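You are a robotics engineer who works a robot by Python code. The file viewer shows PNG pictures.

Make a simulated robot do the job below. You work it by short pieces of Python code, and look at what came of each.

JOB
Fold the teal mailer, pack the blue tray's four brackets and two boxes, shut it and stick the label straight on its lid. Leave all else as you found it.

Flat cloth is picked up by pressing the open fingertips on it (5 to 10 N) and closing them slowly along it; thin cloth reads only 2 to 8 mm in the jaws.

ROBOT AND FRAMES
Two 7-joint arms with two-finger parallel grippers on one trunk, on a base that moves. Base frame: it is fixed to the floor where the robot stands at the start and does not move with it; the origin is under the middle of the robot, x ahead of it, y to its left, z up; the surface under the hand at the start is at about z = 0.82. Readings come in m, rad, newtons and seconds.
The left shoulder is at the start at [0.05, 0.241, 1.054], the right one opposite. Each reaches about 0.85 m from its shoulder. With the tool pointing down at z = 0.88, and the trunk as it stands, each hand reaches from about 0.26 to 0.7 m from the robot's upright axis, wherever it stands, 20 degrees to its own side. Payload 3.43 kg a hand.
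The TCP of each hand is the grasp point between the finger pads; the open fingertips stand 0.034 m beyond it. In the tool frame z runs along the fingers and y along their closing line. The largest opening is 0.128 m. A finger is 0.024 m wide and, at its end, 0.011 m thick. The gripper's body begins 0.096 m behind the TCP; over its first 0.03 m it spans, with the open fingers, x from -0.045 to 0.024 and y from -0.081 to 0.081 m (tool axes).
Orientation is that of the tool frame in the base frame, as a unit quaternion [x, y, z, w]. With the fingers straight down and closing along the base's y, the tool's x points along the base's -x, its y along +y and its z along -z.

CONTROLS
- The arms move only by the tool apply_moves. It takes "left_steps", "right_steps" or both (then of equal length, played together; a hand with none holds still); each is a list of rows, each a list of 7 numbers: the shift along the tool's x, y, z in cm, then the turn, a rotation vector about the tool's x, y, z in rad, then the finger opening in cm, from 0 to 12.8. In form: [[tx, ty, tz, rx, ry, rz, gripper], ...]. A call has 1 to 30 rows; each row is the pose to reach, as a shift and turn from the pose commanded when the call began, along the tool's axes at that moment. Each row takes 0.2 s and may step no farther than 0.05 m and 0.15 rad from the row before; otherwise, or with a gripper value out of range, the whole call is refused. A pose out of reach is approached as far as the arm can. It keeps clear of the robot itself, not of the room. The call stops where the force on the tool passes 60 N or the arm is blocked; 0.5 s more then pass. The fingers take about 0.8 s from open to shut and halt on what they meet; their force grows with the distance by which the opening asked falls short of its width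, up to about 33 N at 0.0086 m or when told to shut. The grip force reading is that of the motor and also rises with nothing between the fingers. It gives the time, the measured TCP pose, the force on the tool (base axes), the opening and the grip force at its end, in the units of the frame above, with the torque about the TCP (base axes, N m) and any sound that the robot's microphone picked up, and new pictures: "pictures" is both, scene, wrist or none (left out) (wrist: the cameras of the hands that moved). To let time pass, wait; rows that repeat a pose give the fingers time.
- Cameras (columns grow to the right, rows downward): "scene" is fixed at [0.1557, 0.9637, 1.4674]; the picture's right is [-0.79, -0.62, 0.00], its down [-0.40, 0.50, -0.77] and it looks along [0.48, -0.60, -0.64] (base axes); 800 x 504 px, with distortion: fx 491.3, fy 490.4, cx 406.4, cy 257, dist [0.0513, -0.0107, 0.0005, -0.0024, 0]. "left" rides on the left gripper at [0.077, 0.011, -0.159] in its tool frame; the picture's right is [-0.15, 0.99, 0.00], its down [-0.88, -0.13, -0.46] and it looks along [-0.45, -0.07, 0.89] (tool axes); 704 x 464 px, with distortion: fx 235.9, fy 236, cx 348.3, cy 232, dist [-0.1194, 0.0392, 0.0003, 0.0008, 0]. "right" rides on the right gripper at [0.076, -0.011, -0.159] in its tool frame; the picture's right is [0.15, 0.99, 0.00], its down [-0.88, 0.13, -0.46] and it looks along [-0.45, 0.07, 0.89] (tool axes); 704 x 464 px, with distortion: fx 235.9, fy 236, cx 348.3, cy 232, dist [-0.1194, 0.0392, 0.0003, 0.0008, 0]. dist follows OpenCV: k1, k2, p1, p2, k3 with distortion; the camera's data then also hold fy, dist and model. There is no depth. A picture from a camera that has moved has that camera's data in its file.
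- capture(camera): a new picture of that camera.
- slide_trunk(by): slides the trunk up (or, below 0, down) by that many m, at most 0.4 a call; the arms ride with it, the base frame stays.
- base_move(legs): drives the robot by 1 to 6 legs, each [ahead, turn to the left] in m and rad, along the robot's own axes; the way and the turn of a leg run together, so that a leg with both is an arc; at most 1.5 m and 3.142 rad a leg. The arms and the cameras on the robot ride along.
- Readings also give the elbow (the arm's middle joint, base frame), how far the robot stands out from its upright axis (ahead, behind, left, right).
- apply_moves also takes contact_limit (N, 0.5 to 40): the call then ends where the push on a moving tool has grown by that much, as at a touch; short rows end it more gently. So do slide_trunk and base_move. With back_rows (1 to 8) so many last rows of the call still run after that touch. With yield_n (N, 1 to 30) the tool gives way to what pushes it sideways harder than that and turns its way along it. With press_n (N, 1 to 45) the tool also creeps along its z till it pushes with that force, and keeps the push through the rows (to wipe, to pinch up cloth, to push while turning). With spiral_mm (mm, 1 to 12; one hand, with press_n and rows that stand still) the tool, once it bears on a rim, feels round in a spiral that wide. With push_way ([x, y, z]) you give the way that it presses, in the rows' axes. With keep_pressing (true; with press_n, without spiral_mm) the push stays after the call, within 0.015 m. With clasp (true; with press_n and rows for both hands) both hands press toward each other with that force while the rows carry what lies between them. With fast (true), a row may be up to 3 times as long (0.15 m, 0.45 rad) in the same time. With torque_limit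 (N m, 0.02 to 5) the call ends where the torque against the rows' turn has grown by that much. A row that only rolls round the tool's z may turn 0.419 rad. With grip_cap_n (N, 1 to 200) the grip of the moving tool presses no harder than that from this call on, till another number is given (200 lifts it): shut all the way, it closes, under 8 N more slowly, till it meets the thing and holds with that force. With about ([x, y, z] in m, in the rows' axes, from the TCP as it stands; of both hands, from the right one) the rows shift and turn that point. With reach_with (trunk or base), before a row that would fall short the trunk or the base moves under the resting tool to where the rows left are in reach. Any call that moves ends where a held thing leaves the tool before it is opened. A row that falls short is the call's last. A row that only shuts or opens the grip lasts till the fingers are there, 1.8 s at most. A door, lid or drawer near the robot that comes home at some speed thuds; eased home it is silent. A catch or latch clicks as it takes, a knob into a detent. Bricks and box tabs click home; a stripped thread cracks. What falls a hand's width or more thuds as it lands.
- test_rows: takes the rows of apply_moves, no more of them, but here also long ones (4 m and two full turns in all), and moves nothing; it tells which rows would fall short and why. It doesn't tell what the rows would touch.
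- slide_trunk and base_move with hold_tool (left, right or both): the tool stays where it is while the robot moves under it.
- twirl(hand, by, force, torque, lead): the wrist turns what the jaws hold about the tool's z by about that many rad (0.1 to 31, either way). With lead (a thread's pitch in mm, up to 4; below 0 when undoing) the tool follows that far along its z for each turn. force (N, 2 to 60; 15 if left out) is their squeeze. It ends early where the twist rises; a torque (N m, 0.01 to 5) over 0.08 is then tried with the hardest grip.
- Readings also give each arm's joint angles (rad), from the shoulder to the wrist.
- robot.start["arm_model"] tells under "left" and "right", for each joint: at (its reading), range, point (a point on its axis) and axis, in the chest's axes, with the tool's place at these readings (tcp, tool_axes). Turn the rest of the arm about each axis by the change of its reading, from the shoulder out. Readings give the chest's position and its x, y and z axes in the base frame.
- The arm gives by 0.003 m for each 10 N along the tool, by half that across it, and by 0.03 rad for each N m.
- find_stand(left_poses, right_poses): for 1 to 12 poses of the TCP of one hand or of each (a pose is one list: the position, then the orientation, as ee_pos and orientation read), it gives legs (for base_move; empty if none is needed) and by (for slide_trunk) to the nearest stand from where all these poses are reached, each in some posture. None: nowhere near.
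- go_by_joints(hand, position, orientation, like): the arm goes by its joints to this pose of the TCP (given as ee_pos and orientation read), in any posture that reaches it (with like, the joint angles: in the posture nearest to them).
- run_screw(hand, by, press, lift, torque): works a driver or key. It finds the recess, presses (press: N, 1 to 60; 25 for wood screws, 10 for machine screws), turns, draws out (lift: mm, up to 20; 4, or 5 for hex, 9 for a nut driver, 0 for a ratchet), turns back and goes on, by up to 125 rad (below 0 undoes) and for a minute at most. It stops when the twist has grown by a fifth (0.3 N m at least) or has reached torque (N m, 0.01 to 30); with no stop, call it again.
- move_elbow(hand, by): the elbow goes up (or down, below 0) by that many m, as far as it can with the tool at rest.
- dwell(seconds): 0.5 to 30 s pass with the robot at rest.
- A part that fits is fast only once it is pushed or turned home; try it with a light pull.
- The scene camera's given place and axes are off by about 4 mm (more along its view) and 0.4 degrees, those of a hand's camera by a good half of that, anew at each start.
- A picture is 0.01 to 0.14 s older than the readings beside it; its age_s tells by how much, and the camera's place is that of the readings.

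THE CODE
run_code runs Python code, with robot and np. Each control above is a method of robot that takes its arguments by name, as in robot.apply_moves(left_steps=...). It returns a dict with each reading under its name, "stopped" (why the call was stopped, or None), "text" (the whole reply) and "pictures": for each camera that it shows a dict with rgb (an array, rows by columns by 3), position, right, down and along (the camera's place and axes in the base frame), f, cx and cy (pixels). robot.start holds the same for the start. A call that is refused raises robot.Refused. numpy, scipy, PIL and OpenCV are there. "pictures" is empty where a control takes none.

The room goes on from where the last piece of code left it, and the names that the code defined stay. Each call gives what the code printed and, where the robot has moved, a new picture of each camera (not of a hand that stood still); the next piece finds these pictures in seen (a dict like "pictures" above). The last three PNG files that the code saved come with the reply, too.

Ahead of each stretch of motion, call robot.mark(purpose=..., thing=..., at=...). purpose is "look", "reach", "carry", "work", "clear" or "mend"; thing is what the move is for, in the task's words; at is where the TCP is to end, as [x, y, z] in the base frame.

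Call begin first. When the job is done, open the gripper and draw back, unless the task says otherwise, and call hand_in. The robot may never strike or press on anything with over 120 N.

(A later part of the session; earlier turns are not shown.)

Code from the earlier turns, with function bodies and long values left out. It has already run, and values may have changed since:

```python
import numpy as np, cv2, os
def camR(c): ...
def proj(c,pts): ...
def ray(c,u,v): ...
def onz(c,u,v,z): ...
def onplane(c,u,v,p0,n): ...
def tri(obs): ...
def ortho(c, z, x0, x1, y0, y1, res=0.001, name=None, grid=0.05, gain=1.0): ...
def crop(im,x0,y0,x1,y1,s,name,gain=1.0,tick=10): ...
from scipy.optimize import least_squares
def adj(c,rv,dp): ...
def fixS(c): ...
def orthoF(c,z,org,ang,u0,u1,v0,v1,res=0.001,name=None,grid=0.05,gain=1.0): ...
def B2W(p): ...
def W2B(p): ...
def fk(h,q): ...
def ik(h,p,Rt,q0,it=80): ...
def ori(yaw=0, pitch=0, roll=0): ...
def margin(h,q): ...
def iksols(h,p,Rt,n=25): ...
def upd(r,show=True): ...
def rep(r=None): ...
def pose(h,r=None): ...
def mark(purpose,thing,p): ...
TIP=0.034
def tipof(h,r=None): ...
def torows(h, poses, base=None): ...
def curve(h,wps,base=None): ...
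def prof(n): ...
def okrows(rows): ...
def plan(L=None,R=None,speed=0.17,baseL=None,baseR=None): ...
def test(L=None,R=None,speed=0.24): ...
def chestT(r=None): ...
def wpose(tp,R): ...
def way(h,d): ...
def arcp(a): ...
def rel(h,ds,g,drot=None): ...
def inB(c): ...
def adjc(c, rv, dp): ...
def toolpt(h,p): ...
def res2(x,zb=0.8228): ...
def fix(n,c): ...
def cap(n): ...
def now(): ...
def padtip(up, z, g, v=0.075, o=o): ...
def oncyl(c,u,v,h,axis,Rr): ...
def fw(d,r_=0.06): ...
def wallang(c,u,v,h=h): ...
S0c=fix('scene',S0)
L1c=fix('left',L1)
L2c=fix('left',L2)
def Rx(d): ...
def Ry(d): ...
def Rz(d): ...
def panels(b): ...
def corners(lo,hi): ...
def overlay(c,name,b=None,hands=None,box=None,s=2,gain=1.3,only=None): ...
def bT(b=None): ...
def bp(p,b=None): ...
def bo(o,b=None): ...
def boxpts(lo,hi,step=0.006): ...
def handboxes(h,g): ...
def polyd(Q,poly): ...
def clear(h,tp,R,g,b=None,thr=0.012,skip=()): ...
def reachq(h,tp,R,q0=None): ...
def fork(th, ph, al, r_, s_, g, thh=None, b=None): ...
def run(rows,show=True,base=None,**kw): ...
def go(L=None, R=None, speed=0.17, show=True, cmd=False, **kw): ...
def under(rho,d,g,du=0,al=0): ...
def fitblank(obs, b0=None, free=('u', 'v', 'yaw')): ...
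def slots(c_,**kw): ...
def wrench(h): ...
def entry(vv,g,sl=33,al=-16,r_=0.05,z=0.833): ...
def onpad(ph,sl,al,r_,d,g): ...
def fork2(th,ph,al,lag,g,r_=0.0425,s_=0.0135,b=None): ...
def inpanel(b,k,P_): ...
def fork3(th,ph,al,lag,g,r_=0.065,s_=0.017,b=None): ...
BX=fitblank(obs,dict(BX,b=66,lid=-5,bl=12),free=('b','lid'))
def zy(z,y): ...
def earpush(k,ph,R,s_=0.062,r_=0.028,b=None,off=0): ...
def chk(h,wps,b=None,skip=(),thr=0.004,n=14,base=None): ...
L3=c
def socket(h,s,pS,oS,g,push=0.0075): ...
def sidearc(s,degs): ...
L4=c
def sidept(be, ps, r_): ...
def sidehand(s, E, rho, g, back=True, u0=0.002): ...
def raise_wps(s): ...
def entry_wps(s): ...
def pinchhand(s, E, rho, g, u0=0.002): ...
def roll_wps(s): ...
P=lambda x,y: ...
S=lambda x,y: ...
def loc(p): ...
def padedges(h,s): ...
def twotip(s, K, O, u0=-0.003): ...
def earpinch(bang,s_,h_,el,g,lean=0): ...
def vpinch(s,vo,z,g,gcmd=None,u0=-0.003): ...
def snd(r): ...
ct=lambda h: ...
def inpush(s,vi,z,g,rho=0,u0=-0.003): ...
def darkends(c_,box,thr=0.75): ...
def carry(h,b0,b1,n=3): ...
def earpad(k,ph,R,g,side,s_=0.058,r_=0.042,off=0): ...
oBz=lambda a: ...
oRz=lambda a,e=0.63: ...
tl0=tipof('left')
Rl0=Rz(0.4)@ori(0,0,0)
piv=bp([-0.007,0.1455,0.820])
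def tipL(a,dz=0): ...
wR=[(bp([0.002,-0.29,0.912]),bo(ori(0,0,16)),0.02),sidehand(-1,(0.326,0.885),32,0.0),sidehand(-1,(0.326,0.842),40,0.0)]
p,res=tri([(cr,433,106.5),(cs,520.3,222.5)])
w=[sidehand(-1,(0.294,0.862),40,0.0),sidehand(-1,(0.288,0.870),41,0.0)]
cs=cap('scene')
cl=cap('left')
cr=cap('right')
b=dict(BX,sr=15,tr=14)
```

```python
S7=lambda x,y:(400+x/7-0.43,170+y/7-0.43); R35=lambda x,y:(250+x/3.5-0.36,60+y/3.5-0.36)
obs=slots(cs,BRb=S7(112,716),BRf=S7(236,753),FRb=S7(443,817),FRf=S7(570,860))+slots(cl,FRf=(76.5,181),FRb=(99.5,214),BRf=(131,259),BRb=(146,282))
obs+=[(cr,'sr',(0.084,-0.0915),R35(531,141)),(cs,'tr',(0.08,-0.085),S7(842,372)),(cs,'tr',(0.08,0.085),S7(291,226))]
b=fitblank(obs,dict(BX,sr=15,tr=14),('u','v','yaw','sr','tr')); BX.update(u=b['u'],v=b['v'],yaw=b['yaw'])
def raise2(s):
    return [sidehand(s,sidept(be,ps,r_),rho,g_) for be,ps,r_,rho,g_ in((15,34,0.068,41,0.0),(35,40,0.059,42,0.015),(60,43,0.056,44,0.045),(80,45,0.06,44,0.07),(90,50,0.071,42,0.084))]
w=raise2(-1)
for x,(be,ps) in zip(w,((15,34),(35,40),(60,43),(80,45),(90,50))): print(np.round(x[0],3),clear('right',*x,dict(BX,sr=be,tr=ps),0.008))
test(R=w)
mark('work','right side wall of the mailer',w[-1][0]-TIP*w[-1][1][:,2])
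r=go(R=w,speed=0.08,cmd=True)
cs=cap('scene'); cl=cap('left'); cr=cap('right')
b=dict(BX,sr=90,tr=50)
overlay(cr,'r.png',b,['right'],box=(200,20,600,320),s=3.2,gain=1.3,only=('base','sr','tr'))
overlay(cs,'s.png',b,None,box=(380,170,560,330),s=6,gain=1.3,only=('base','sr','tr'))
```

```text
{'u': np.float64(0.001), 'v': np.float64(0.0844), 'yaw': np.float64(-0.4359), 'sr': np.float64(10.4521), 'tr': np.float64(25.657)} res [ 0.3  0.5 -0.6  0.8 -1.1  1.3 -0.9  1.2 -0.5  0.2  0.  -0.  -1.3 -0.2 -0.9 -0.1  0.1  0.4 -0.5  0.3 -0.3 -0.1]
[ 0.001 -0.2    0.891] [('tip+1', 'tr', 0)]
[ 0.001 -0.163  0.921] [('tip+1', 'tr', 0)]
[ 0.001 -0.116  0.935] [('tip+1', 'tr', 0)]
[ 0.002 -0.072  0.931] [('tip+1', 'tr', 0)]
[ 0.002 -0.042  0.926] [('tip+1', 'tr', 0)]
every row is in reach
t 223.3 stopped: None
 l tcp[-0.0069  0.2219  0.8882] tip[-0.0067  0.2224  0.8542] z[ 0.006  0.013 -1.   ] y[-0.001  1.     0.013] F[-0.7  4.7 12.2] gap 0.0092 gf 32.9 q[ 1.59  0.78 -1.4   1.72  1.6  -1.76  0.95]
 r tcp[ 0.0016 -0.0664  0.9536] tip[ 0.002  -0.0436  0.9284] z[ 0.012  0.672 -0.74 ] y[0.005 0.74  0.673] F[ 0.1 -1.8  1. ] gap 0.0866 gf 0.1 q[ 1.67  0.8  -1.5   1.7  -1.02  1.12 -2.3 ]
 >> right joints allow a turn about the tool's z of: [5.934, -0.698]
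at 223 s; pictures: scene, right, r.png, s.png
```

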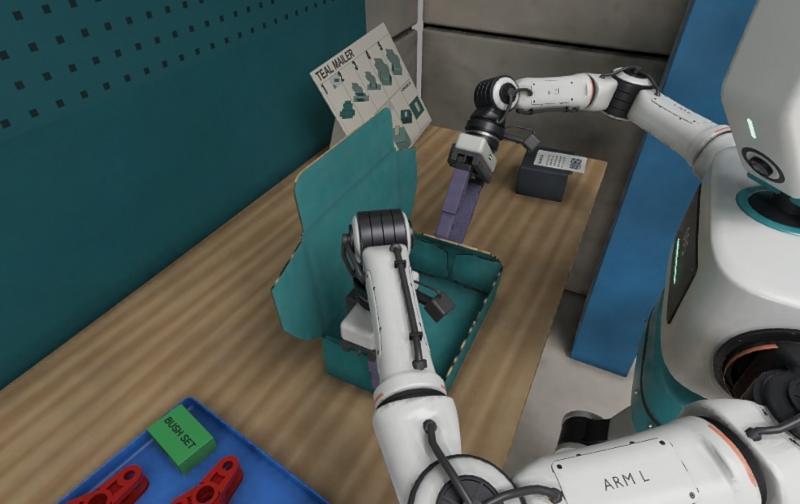

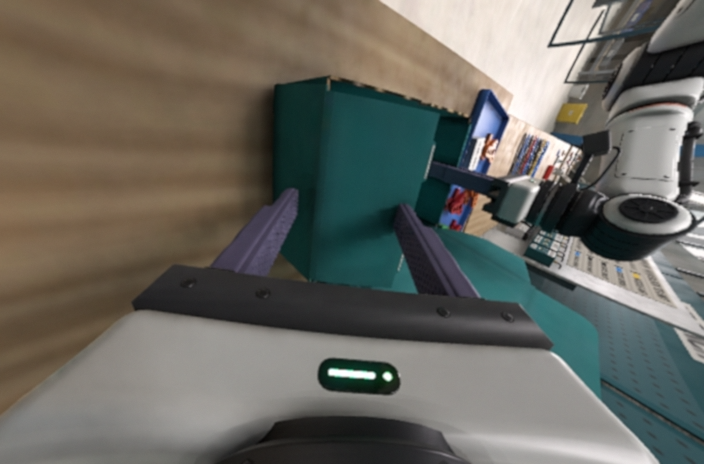

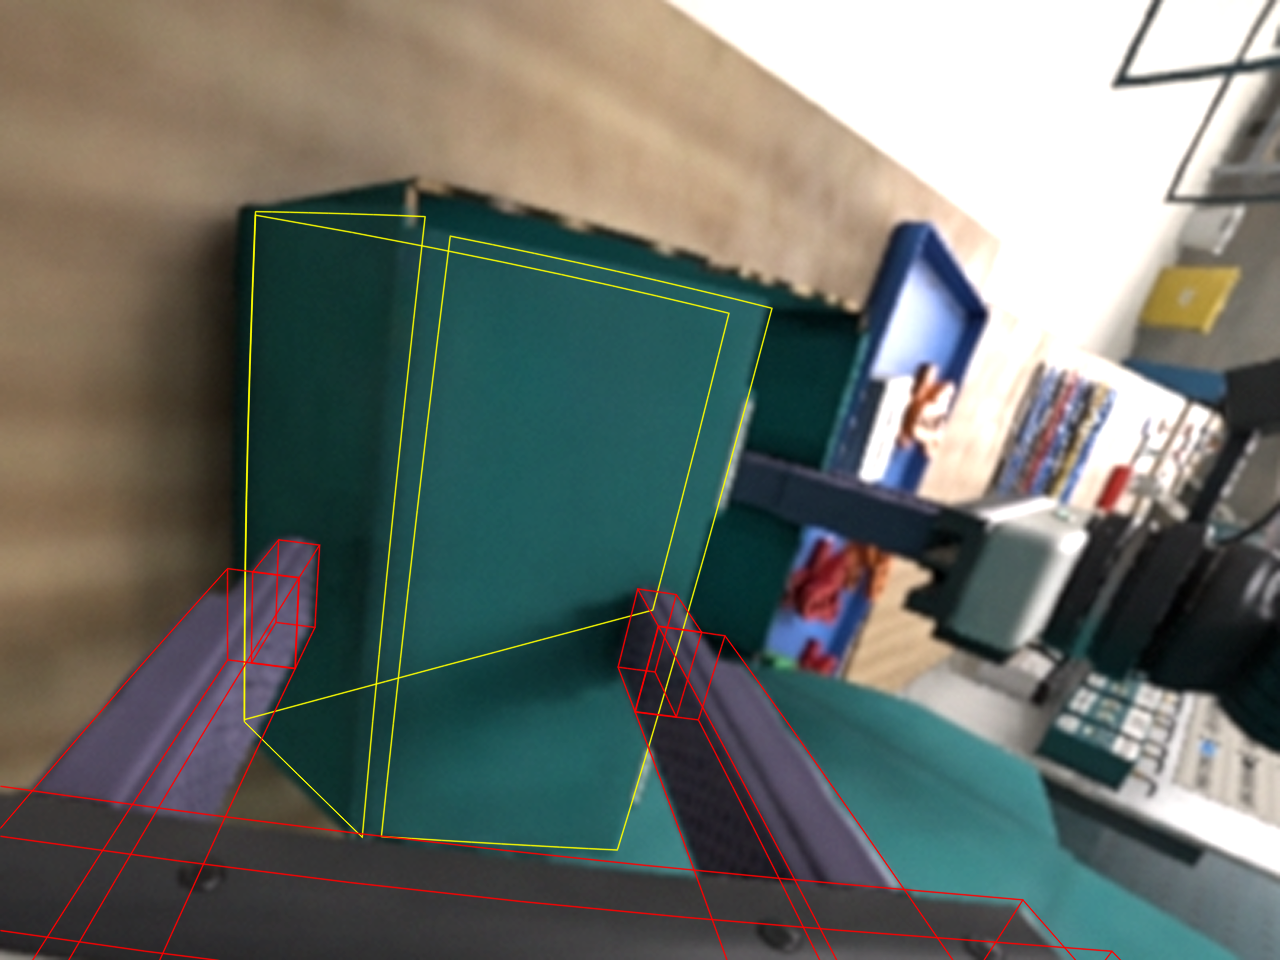

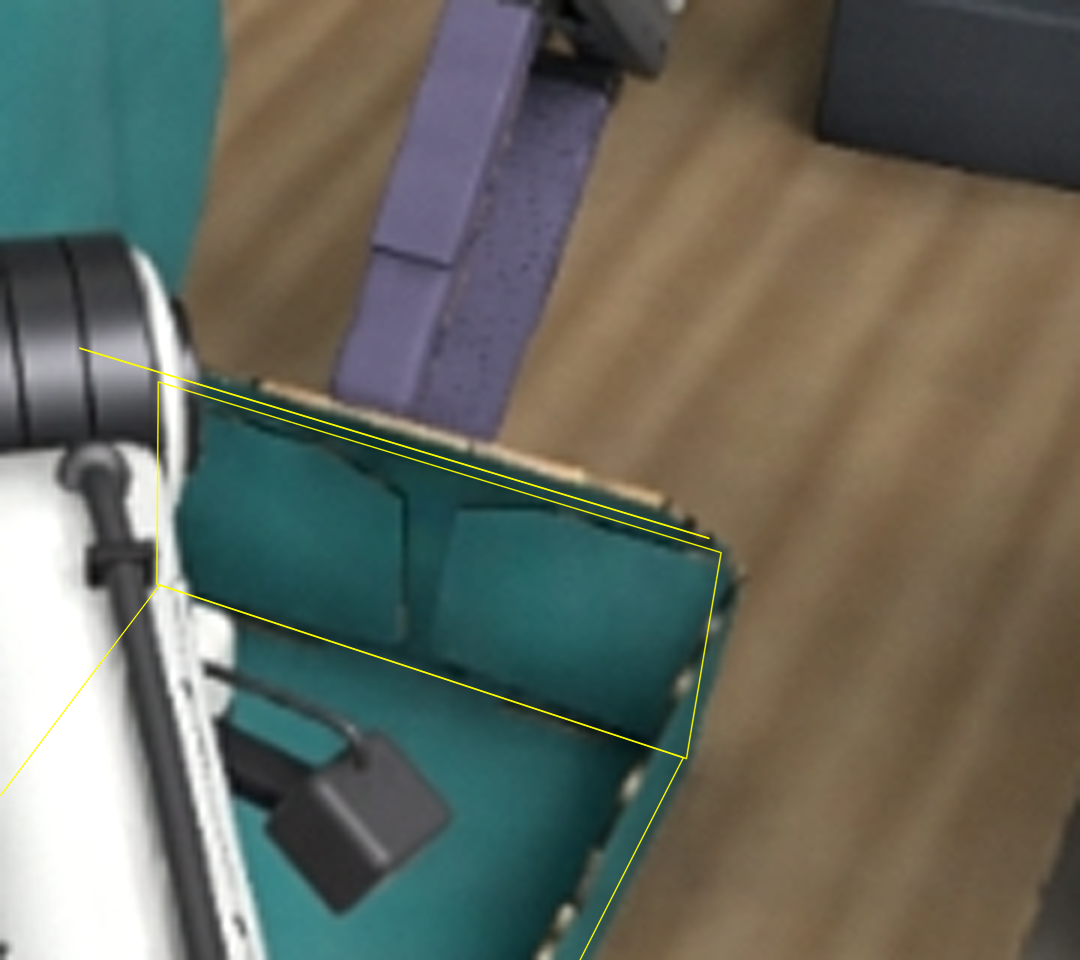

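```python
K,O=padedges('right',-1); print(K,O)
s_=least_squares(lambda x:sidept(89.6,x[0],x[1])-[-K[1],K[2]+0.823],[50,0.06],x_scale=[1,0.001]); print(s_.x)
rc=float(np.clip(s_.x[1]+0.001,0.056,0.064))
def roll2(s,rc):
    return [twotip(s,sidept(89.6,ps,rc),O_,u0=0.002) for ps,O_ in ((70,(0.151,0.893)),(90,(0.149,0.888)),(110,(0.148,0.881)),(130,(0.1475,0.871)),(148,(0.148,0.860)))]
w=roll2(-1,rc); print([round(x[2],4) for x in w])
for x,ps in zip(w,(70,90,110,130,148)): print(np.round(x[0],3),clear('right',*x,dict(BX,sr=90,tr=ps),0.005))
mark('work','right side wall of the mailer',w[-1][0]-TIP*w[-1][1][:,2])
r=go(R=w,speed=0.05,cmd=True)
print(padedges('right',-1))
cs=cap('scene'); cl=cap('left'); cr=cap('right')
b=dict(BX,sr=90,tr=148)
overlay(cr,'r.png',b,['right'],box=(200,20,600,320),s=3.2,gain=1.6,only=('base','sr','tr'))
overlay(cl,'l.png',b,None,box=(0,120,250,380),s=4,gain=1.6,only=('base','sr','tr'))
```

```text
[ 0.0019 -0.0959  0.1346] [ 0.002  -0.16    0.0763]
[48.2594  0.0626]
[np.float64(0.0834), np.float64(0.0793), np.float64(0.0724), np.float64(0.0616), np.float64(0.0483)]
[ 0.002 -0.031  0.915] [('tip+1', 'tr', 1)]
[ 0.002 -0.027  0.902] [('tip+1', 'tr', 0), ('tip-1', 'sr', 3)]
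[ 0.002 -0.028  0.887] [('tip+1', 'tr', 0), ('tip-1', 'fr', 4), ('tip-1', 'br', 4), ('tip-1', 'sr', 2)]
[ 0.002 -0.032  0.871] [('tip+1', 'tr', 0), ('tip-1', 'fr', 4), ('tip-1', 'br', 4), ('tip-1', 'sr', 2), ('fin-1', 'fr', 4), ('fin-1', 'br', 4), ('fin-1', 'sr', 2), ('fin-1', 'str', 4)]
[ 0.002 -0.039  0.858] [('tip+1', 'tr', 0), ('tip-1', 'fr', 3), ('tip-1', 'br', 3), ('tip-1', 'sr', 1), ('fin-1', 'fr', 2), ('fin-1', 'br', 2), ('fin-1', 'sr', 0), ('fin-1', 'str', 2)]
t 228.5 stopped: None
 l tcp[-0.0069  0.2218  0.8882] tip[-0.0067  0.2223  0.8542] z[ 0.006  0.013 -1.   ] y[-0.001  1.     0.013] F[-0.2  5.  12. ] gap 0.0092 gf 32.7 q[ 1.58  0.78 -1.4   1.72  1.6  -1.75  0.95]
 r tcp[ 0.003  -0.0381  0.8968] tip[ 0.0032 -0.0401  0.8629] z[ 0.005 -0.061 -0.998] y[ 0.009  0.998 -0.061] F[0.1 0.3 5.5] gap 0.0487 gf 1.9 q[ 1.89  0.23 -1.79  1.43 -1.27  1.53 -1.98]
 >> right joints allow a turn about the tool's z of: [5.411, -1.047]
(array([ 0.0032, -0.1002,  0.0384]), array([ 0.0031, -0.1488,  0.0413]))
at 229 s; pictures: scene, right, r.png, l.png
```

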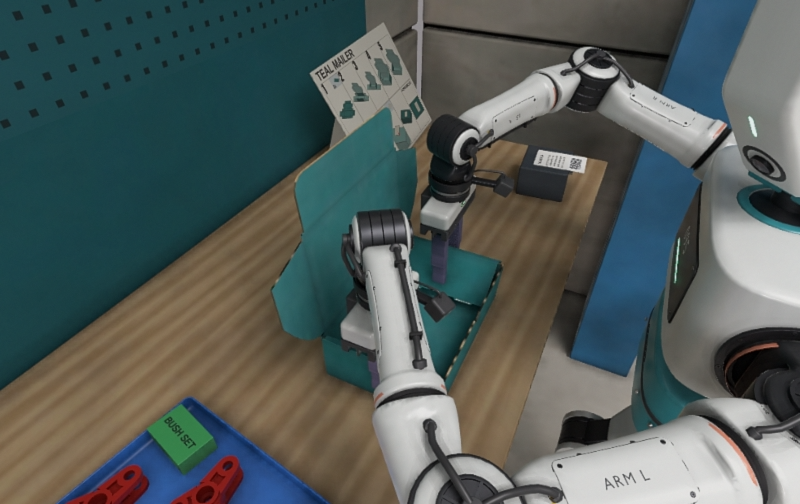

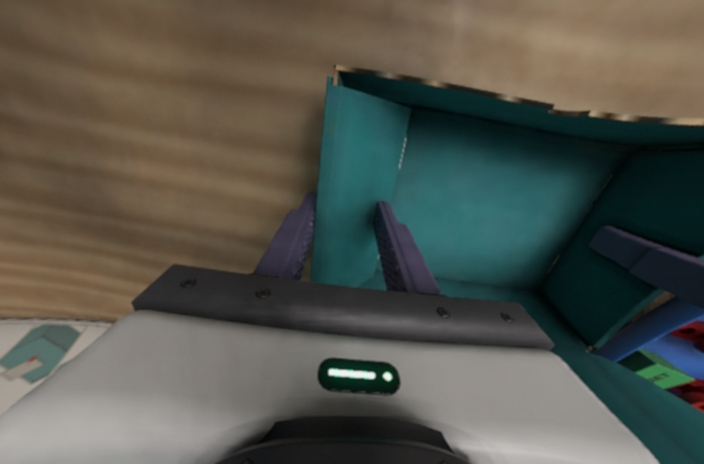

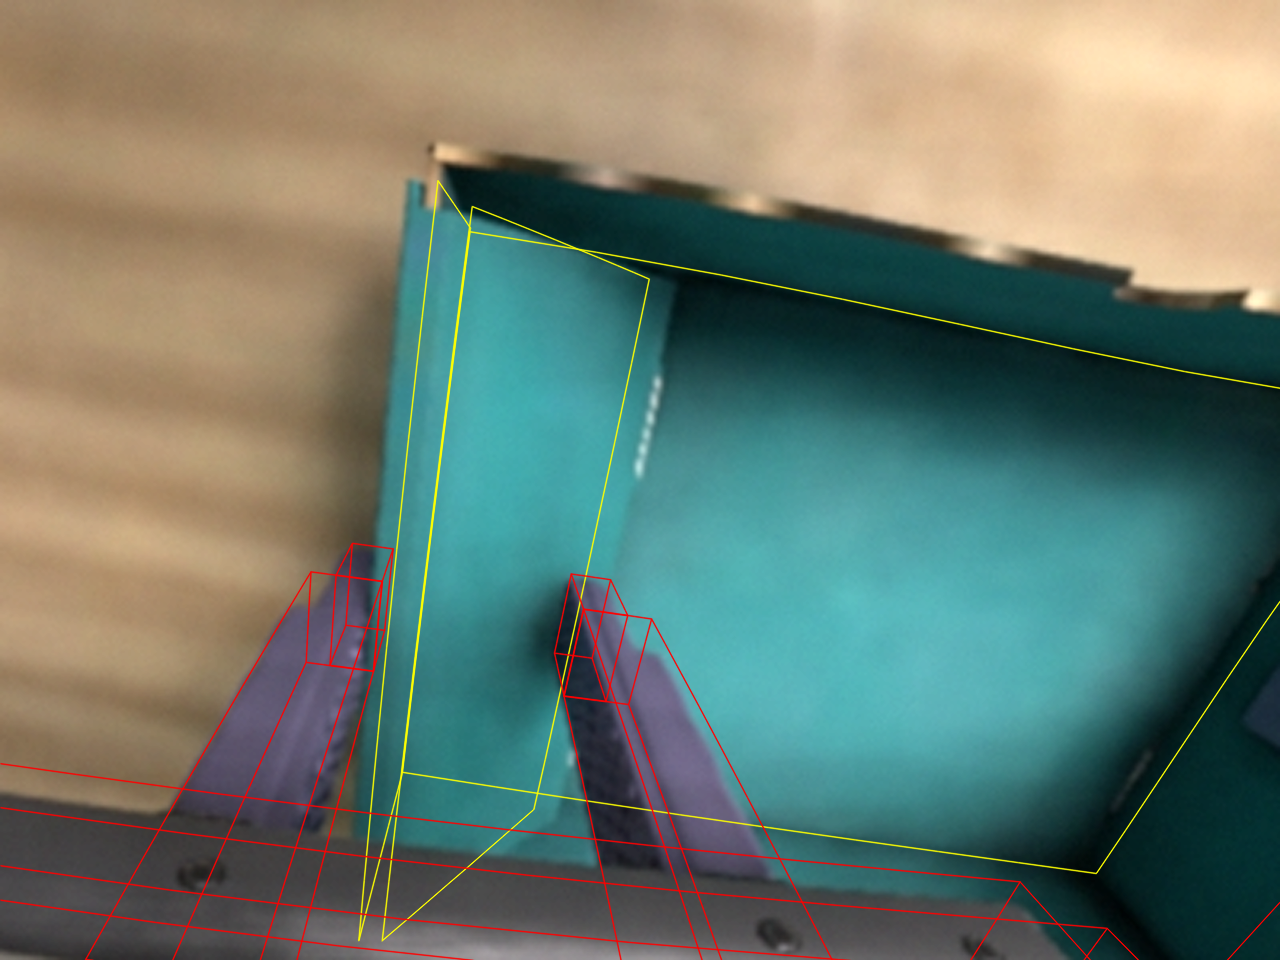

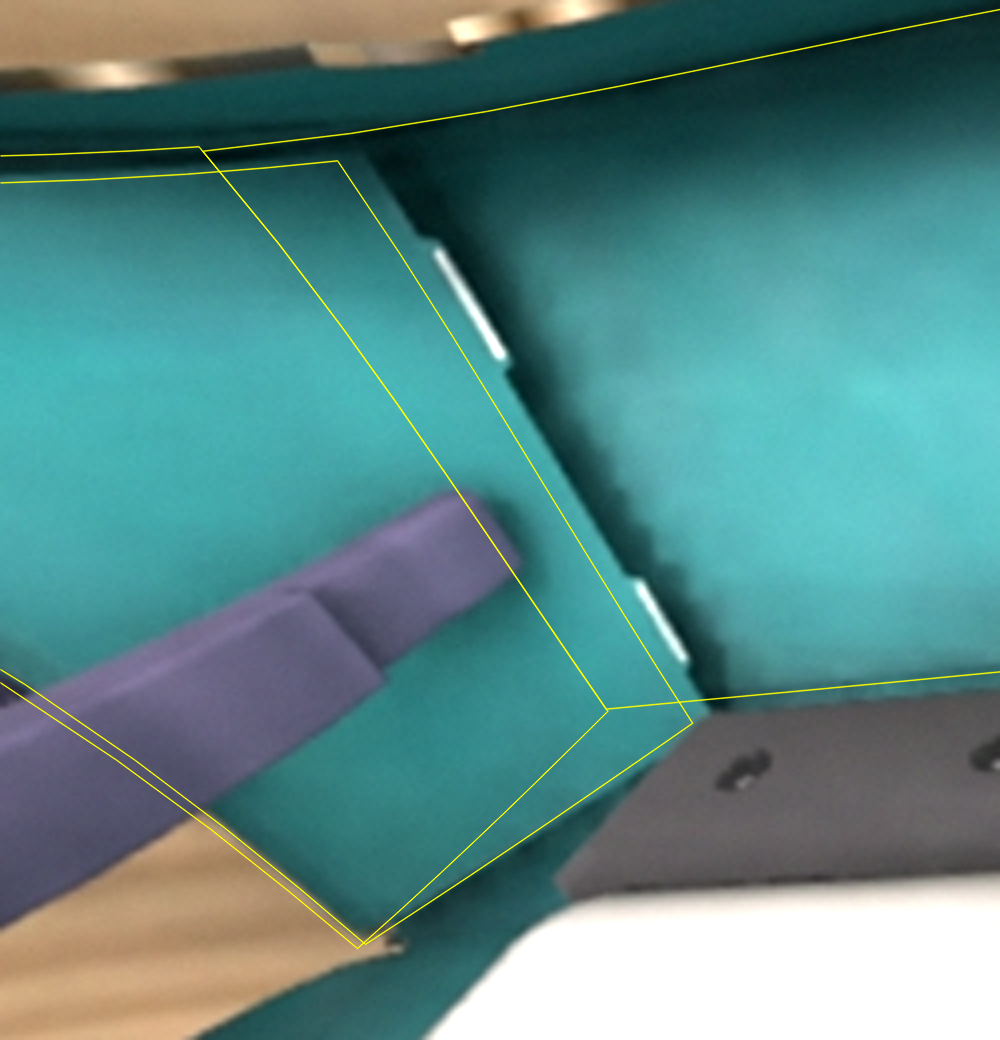

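```python
w=[inpush(-1,v_,z_,g_,rho,u0=0.002) for v_,z_,g_,rho in ((0.110,0.850,0.052,-4),(0.121,0.8435,0.052,-6),(0.133,0.8425,0.052,-7),(0.1475,0.843,0.052,-8))]
tl_,Rl_=ct('left')
mark('work','right side wall of the mailer',w[-1][0]-TIP*w[-1][1][:,2])
r=go(R=w[:2],speed=0.04,cmd=True,show=False)
r=go(L=[(tl_+[0,0.008,0],Rl_,0.0)],R=w[2:],speed=0.018,cmd=True); snd(r)
print(padedges('right',-1))
if 'click' not in r['text']:
    tr_,Rr_=ct('right')
    r=go(R=[(tr_+[0,0,-0.008],Rr_,0.052)],speed=0.012,cmd=True); snd(r)
    print(padedges('right',-1))
cs=cap('scene'); cl=cap('left'); cr=cap('right')
b=dict(BX,sr=90,tr=180)
overlay(cr,'r.png',b,None,box=(250,20,550,300),s=4,gain=1.6,only=('base','sr','tr'))
overlay(cl,'l.png',b,None,box=(0,120,250,380),s=4,gain=2,only=('base',))
```

```text
t 232.2 stopped: None
 l tcp[-0.0067  0.2193  0.8878] tip[-0.0064  0.2194  0.8538] z[ 0.008  0.001 -1.   ] y[0.007 1.    0.001] F[  1.6 -19.2  10.5] gap 0.0092 gf 32.7 q[ 1.59  0.78 -1.4   1.72  1.61 -1.75  0.94]
 r tcp[ 0.001  -0.0783  0.884 ] tip[ 0.0012 -0.0819  0.8502] z[ 0.004 -0.105 -0.994] y[ 0.007  0.994 -0.105] F[-1.6 16.7  1.8] gap 0.0545 gf 8.6 q[ 1.91  0.31 -1.85  1.51 -1.28  1.52 -2.  ]
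 >> left joints allow a turn about the tool's z of: [3.84, -1.92] | right joints allow a turn about the tool's z of: [5.236, -1.047]
['t: 232.2']
(array([ 0.0014, -0.1392,  0.0243]), array([ 0.0014, -0.1934,  0.03  ]))
t 233.5 stopped: None
 l tcp[-0.0068  0.2194  0.8878] tip[-0.0065  0.2194  0.8538] z[ 0.008  0.001 -1.   ] y[0.007 1.    0.001] F[  1.8 -18.1  10. ] gap 0.0092 gf 32.6 q[ 1.59  0.77 -1.4   1.72  1.61 -1.75  0.94]
 r tcp[ 0.0012 -0.0775  0.8793] tip[ 0.0013 -0.081   0.8455] z[ 0.005 -0.101 -0.995] y[ 0.007  0.995 -0.101] F[-1.  13.9  8.9] gap 0.0538 gf 6.0 q[ 1.9   0.31 -1.85  1.51 -1.29  1.52 -2.  ]
 >> right joints allow a turn about the tool's z of: [5.236, -1.047]
['t: 233.5']
(array([ 0.0016, -0.1386,  0.0198]), array([ 0.0016, -0.1921,  0.0252]))
at 234 s; pictures: scene, right, left, r.png, l.png
```

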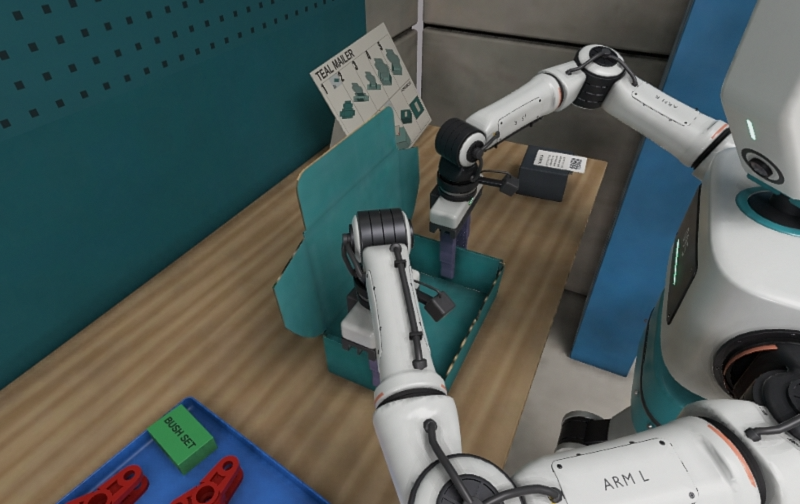

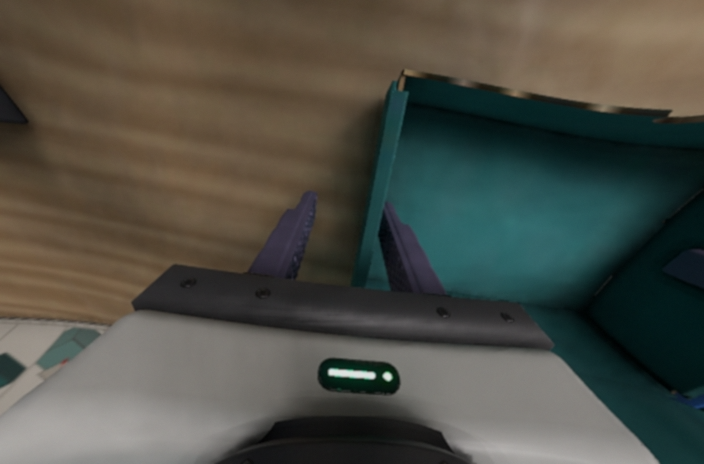

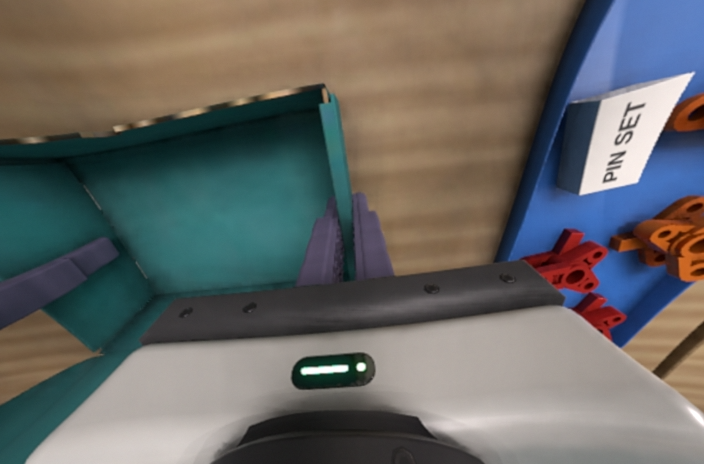

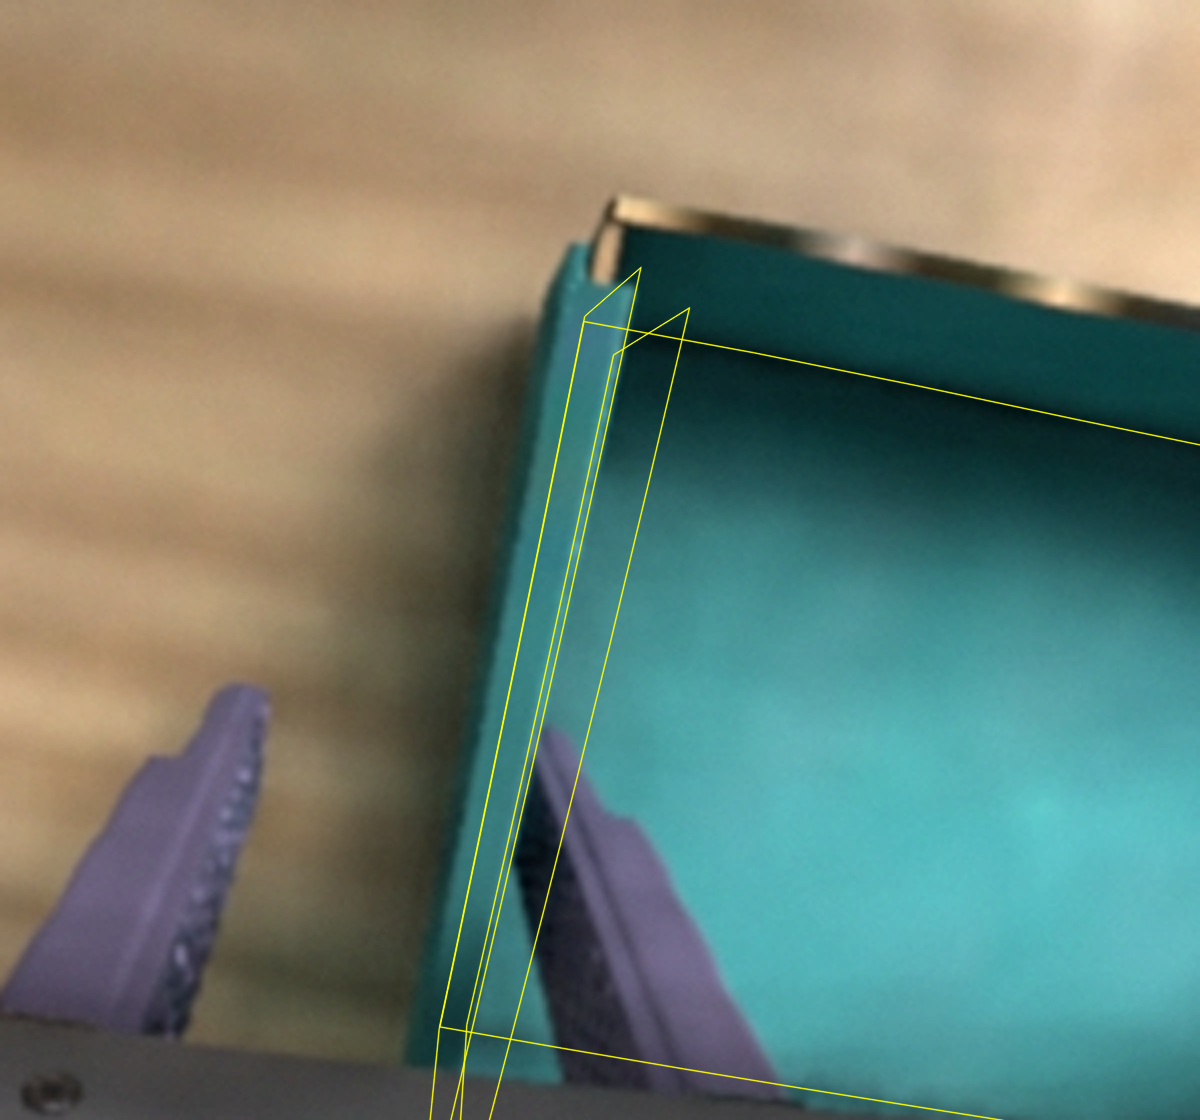

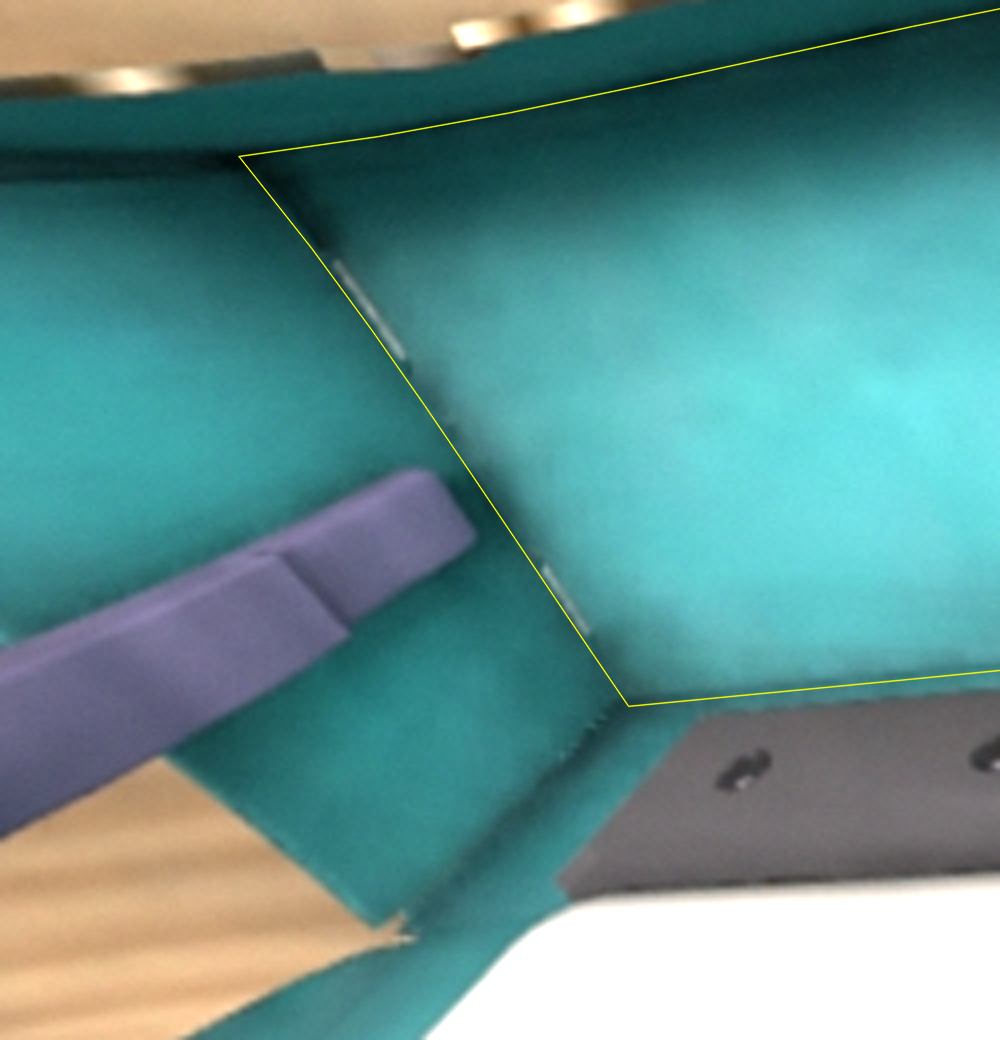

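```python
tr_,Rr_=ct('right'); tl_,Rl_=ct('left')
w=[(tr_+[0,-0.003,0.006],Rr_,0.052),(tr_+[0,-0.006,0.006],Rr_,0.052),(tr_+[0,-0.006,-0.005],Rr_,0.052)]
mark('work','right side wall of the mailer',w[-1][0]-TIP*Rr_[:,2])
r=go(L=[(tl_+[0,0.003,0],Rl_,0.0)],R=w,speed=0.014,cmd=True); snd(r)
print(padedges('right',-1))
cs=cap('scene'); cl=cap('left'); cr=cap('right')
overlay(cl,'l.png',BX,None,box=(0,120,250,380),s=4,gain=2,only=('base',))
```

```text
t 235.6 stopped: None
 l tcp[-0.0067  0.2199  0.8871] tip[-0.0065  0.22    0.8531] z[ 0.006  0.003 -1.   ] y[0.011 1.    0.003] F[  2.4 -24.2  10.1] gap 0.0092 gf 33.4 q[ 1.59  0.78 -1.4   1.72  1.61 -1.75  0.94]
 r tcp[ 0.0003 -0.0809  0.8771] tip[ 0.0004 -0.0841  0.8432] z[ 0.004 -0.093 -0.996] y[ 0.007  0.996 -0.093] F[-2.7 18.5 12.8] gap 0.0548 gf 9.2 q[ 1.9   0.33 -1.85  1.53 -1.3   1.5  -2.  ]
 >> left joints allow a turn about the tool's z of: [3.84, -1.92] | right joints allow a turn about the tool's z of: [5.236, -1.047] | heard: click, click
['t: 235.6', 'heard: click, click']
(array([ 0.0007, -0.1412,  0.0177]), array([ 0.0007, -0.1958,  0.0228]))
at 236 s; pictures: scene, l.png
```

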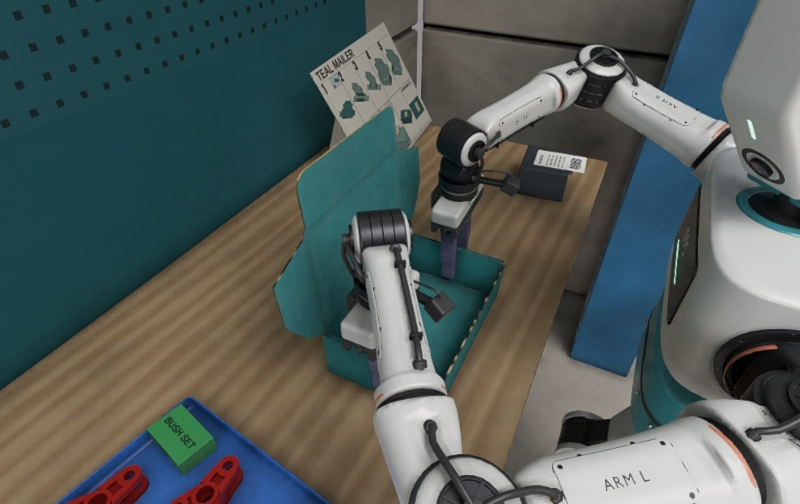

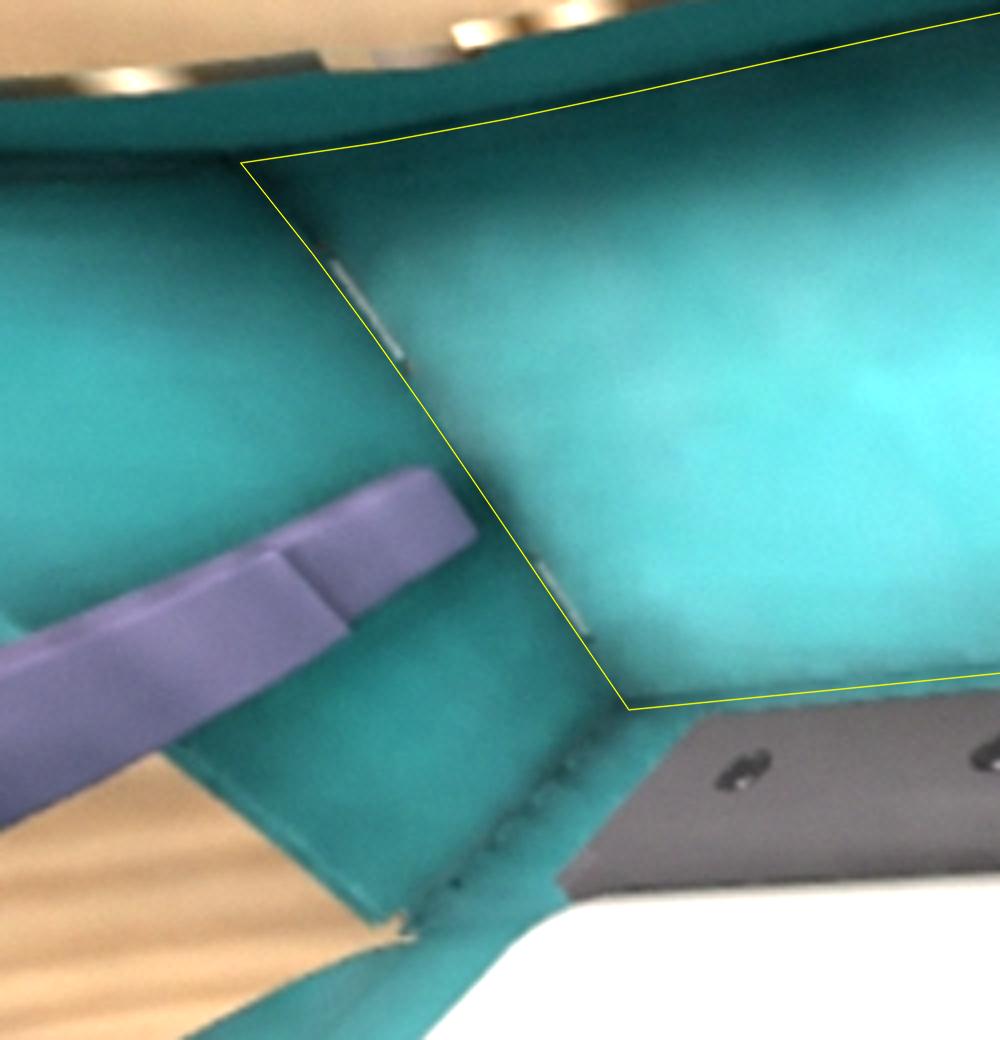

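```python
L6=cl
for n in ('L0c','L1c','L2c','L3','L4','L5','S0c','S5'):
    c_=globals()[n]; print(n,np.round(c_['position'],3),np.round(c_['along'],2))
ortho(L4,0.856,-0.2,0.3,0.33,0.67,0.0004,'a.png',True,1.4)
ortho(L3,0.856,-0.2,0.3,0.33,0.67,0.0004,'b.png',True,1.4)
ortho(S0c,0.856,-0.2,0.3,0.33,0.67,0.0004,'c.png',True,1.4)
```

```text
L0c [-0.233  0.018  1.152] [ 0.43 -0.16 -0.89]
L1c [-0.206  0.392  1.154] [ 0.45 -0.06 -0.89]
L2c [-0.265  0.129  1.112] [ 0.45 -0.06 -0.89]
L3 [-0.047  0.275  1.021] [ 0.44 -0.14 -0.89]
L4 [-0.052  0.243  1.079] [ 0.44 -0.14 -0.89]
L5 [-0.082  0.233  1.047] [ 0.45 -0.06 -0.89]
S0c [-0.227  0.603  1.464] [ 0.33 -0.69 -0.64]
S5 [-0.227  0.603  1.464] [ 0.33 -0.69 -0.64]
at 236 s; pictures: a.png, b.png, c.png
```

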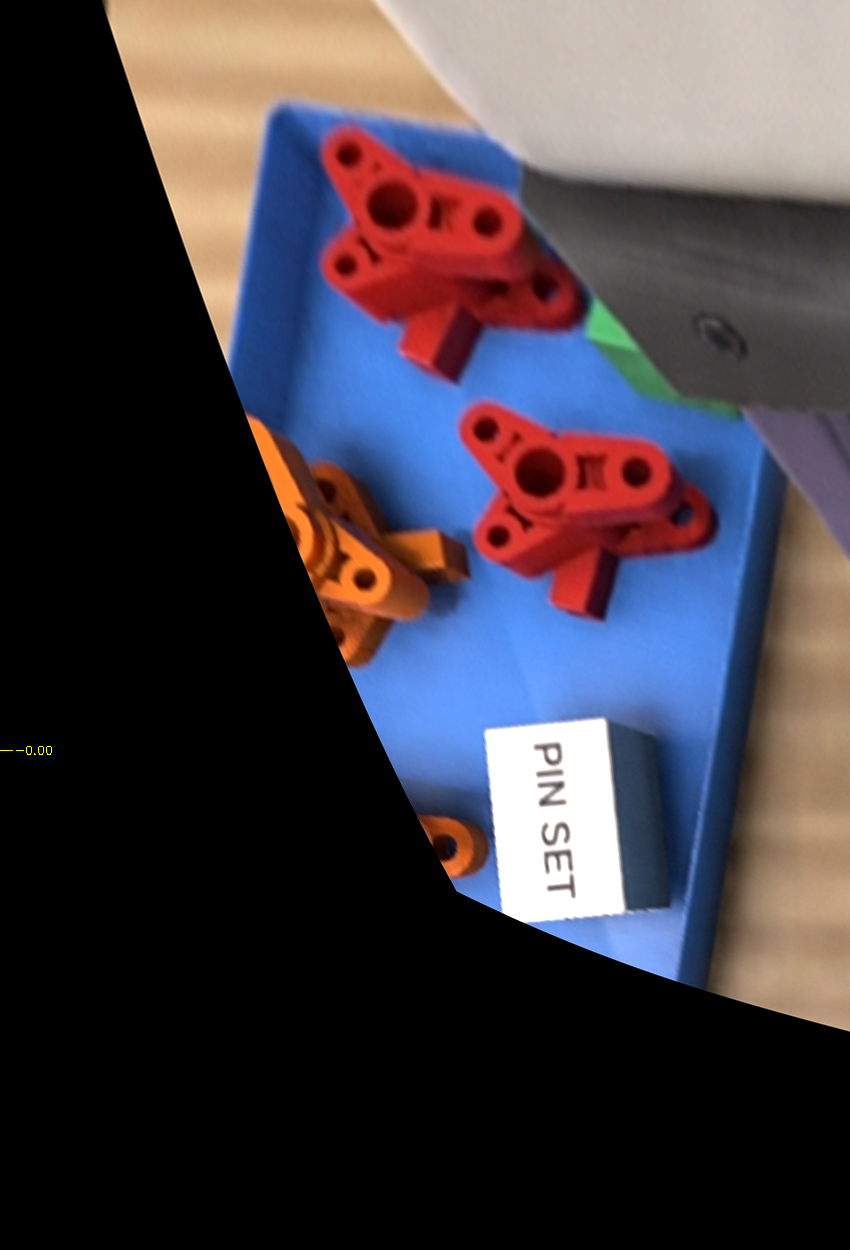

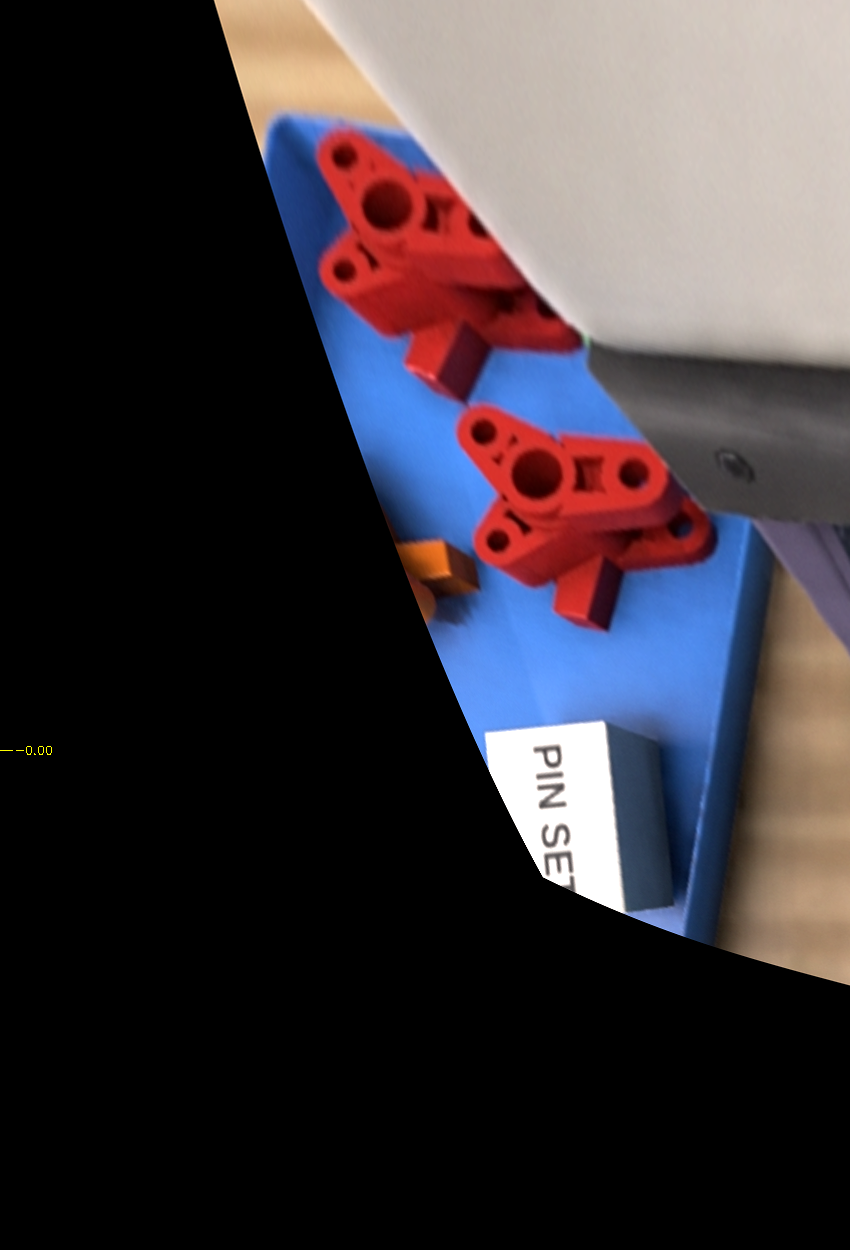

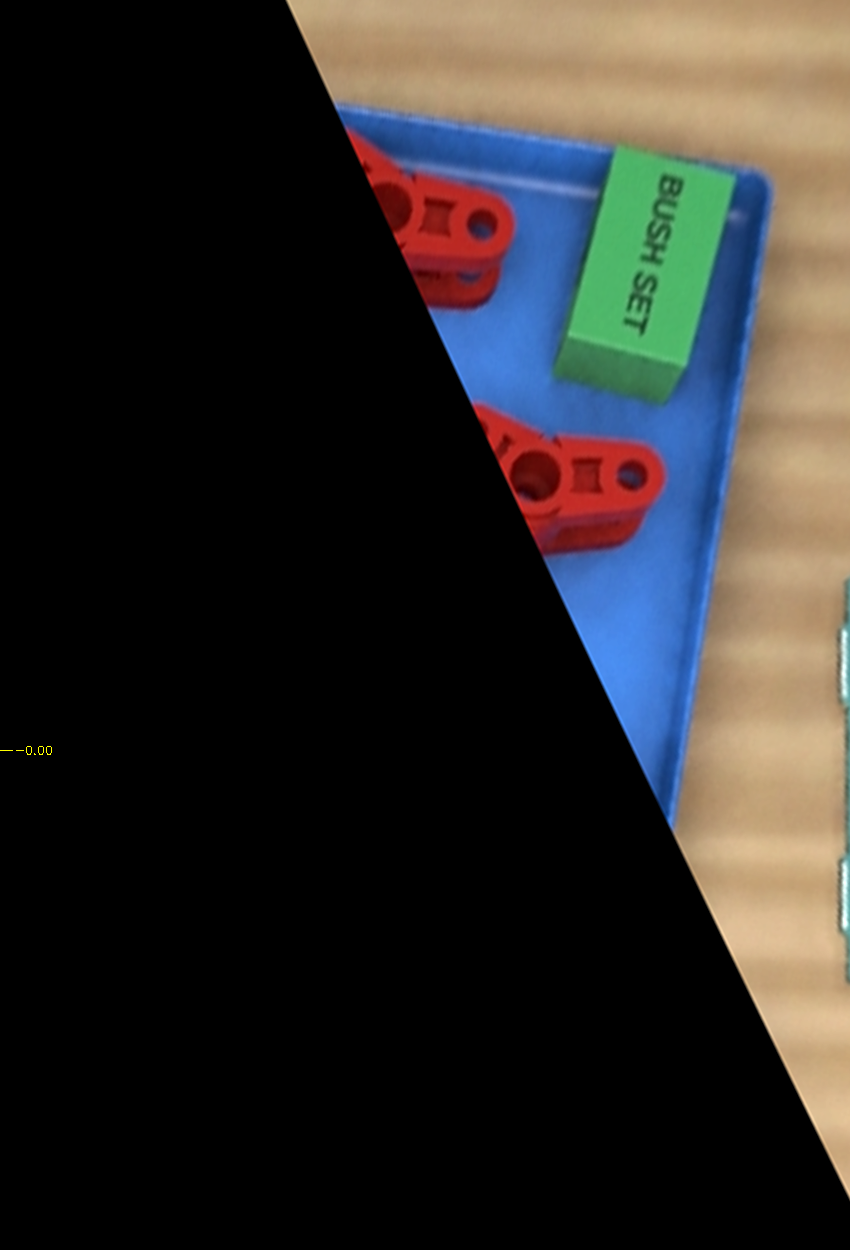

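```python
ortho(L1c,0.86,-0.2,0.3,0.33,0.67,0.0004,'a.png',0.05,1.4)
ortho(L6,0.86,-0.2,0.3,0.33,0.67,0.0004,'b.png',0.05,1.4)
ortho(L2c,0.86,-0.2,0.3,0.33,0.67,0.0004,'c.png',0.05,1.4)
```

```text
at 236 s; pictures: a.png, b.png, c.png
```

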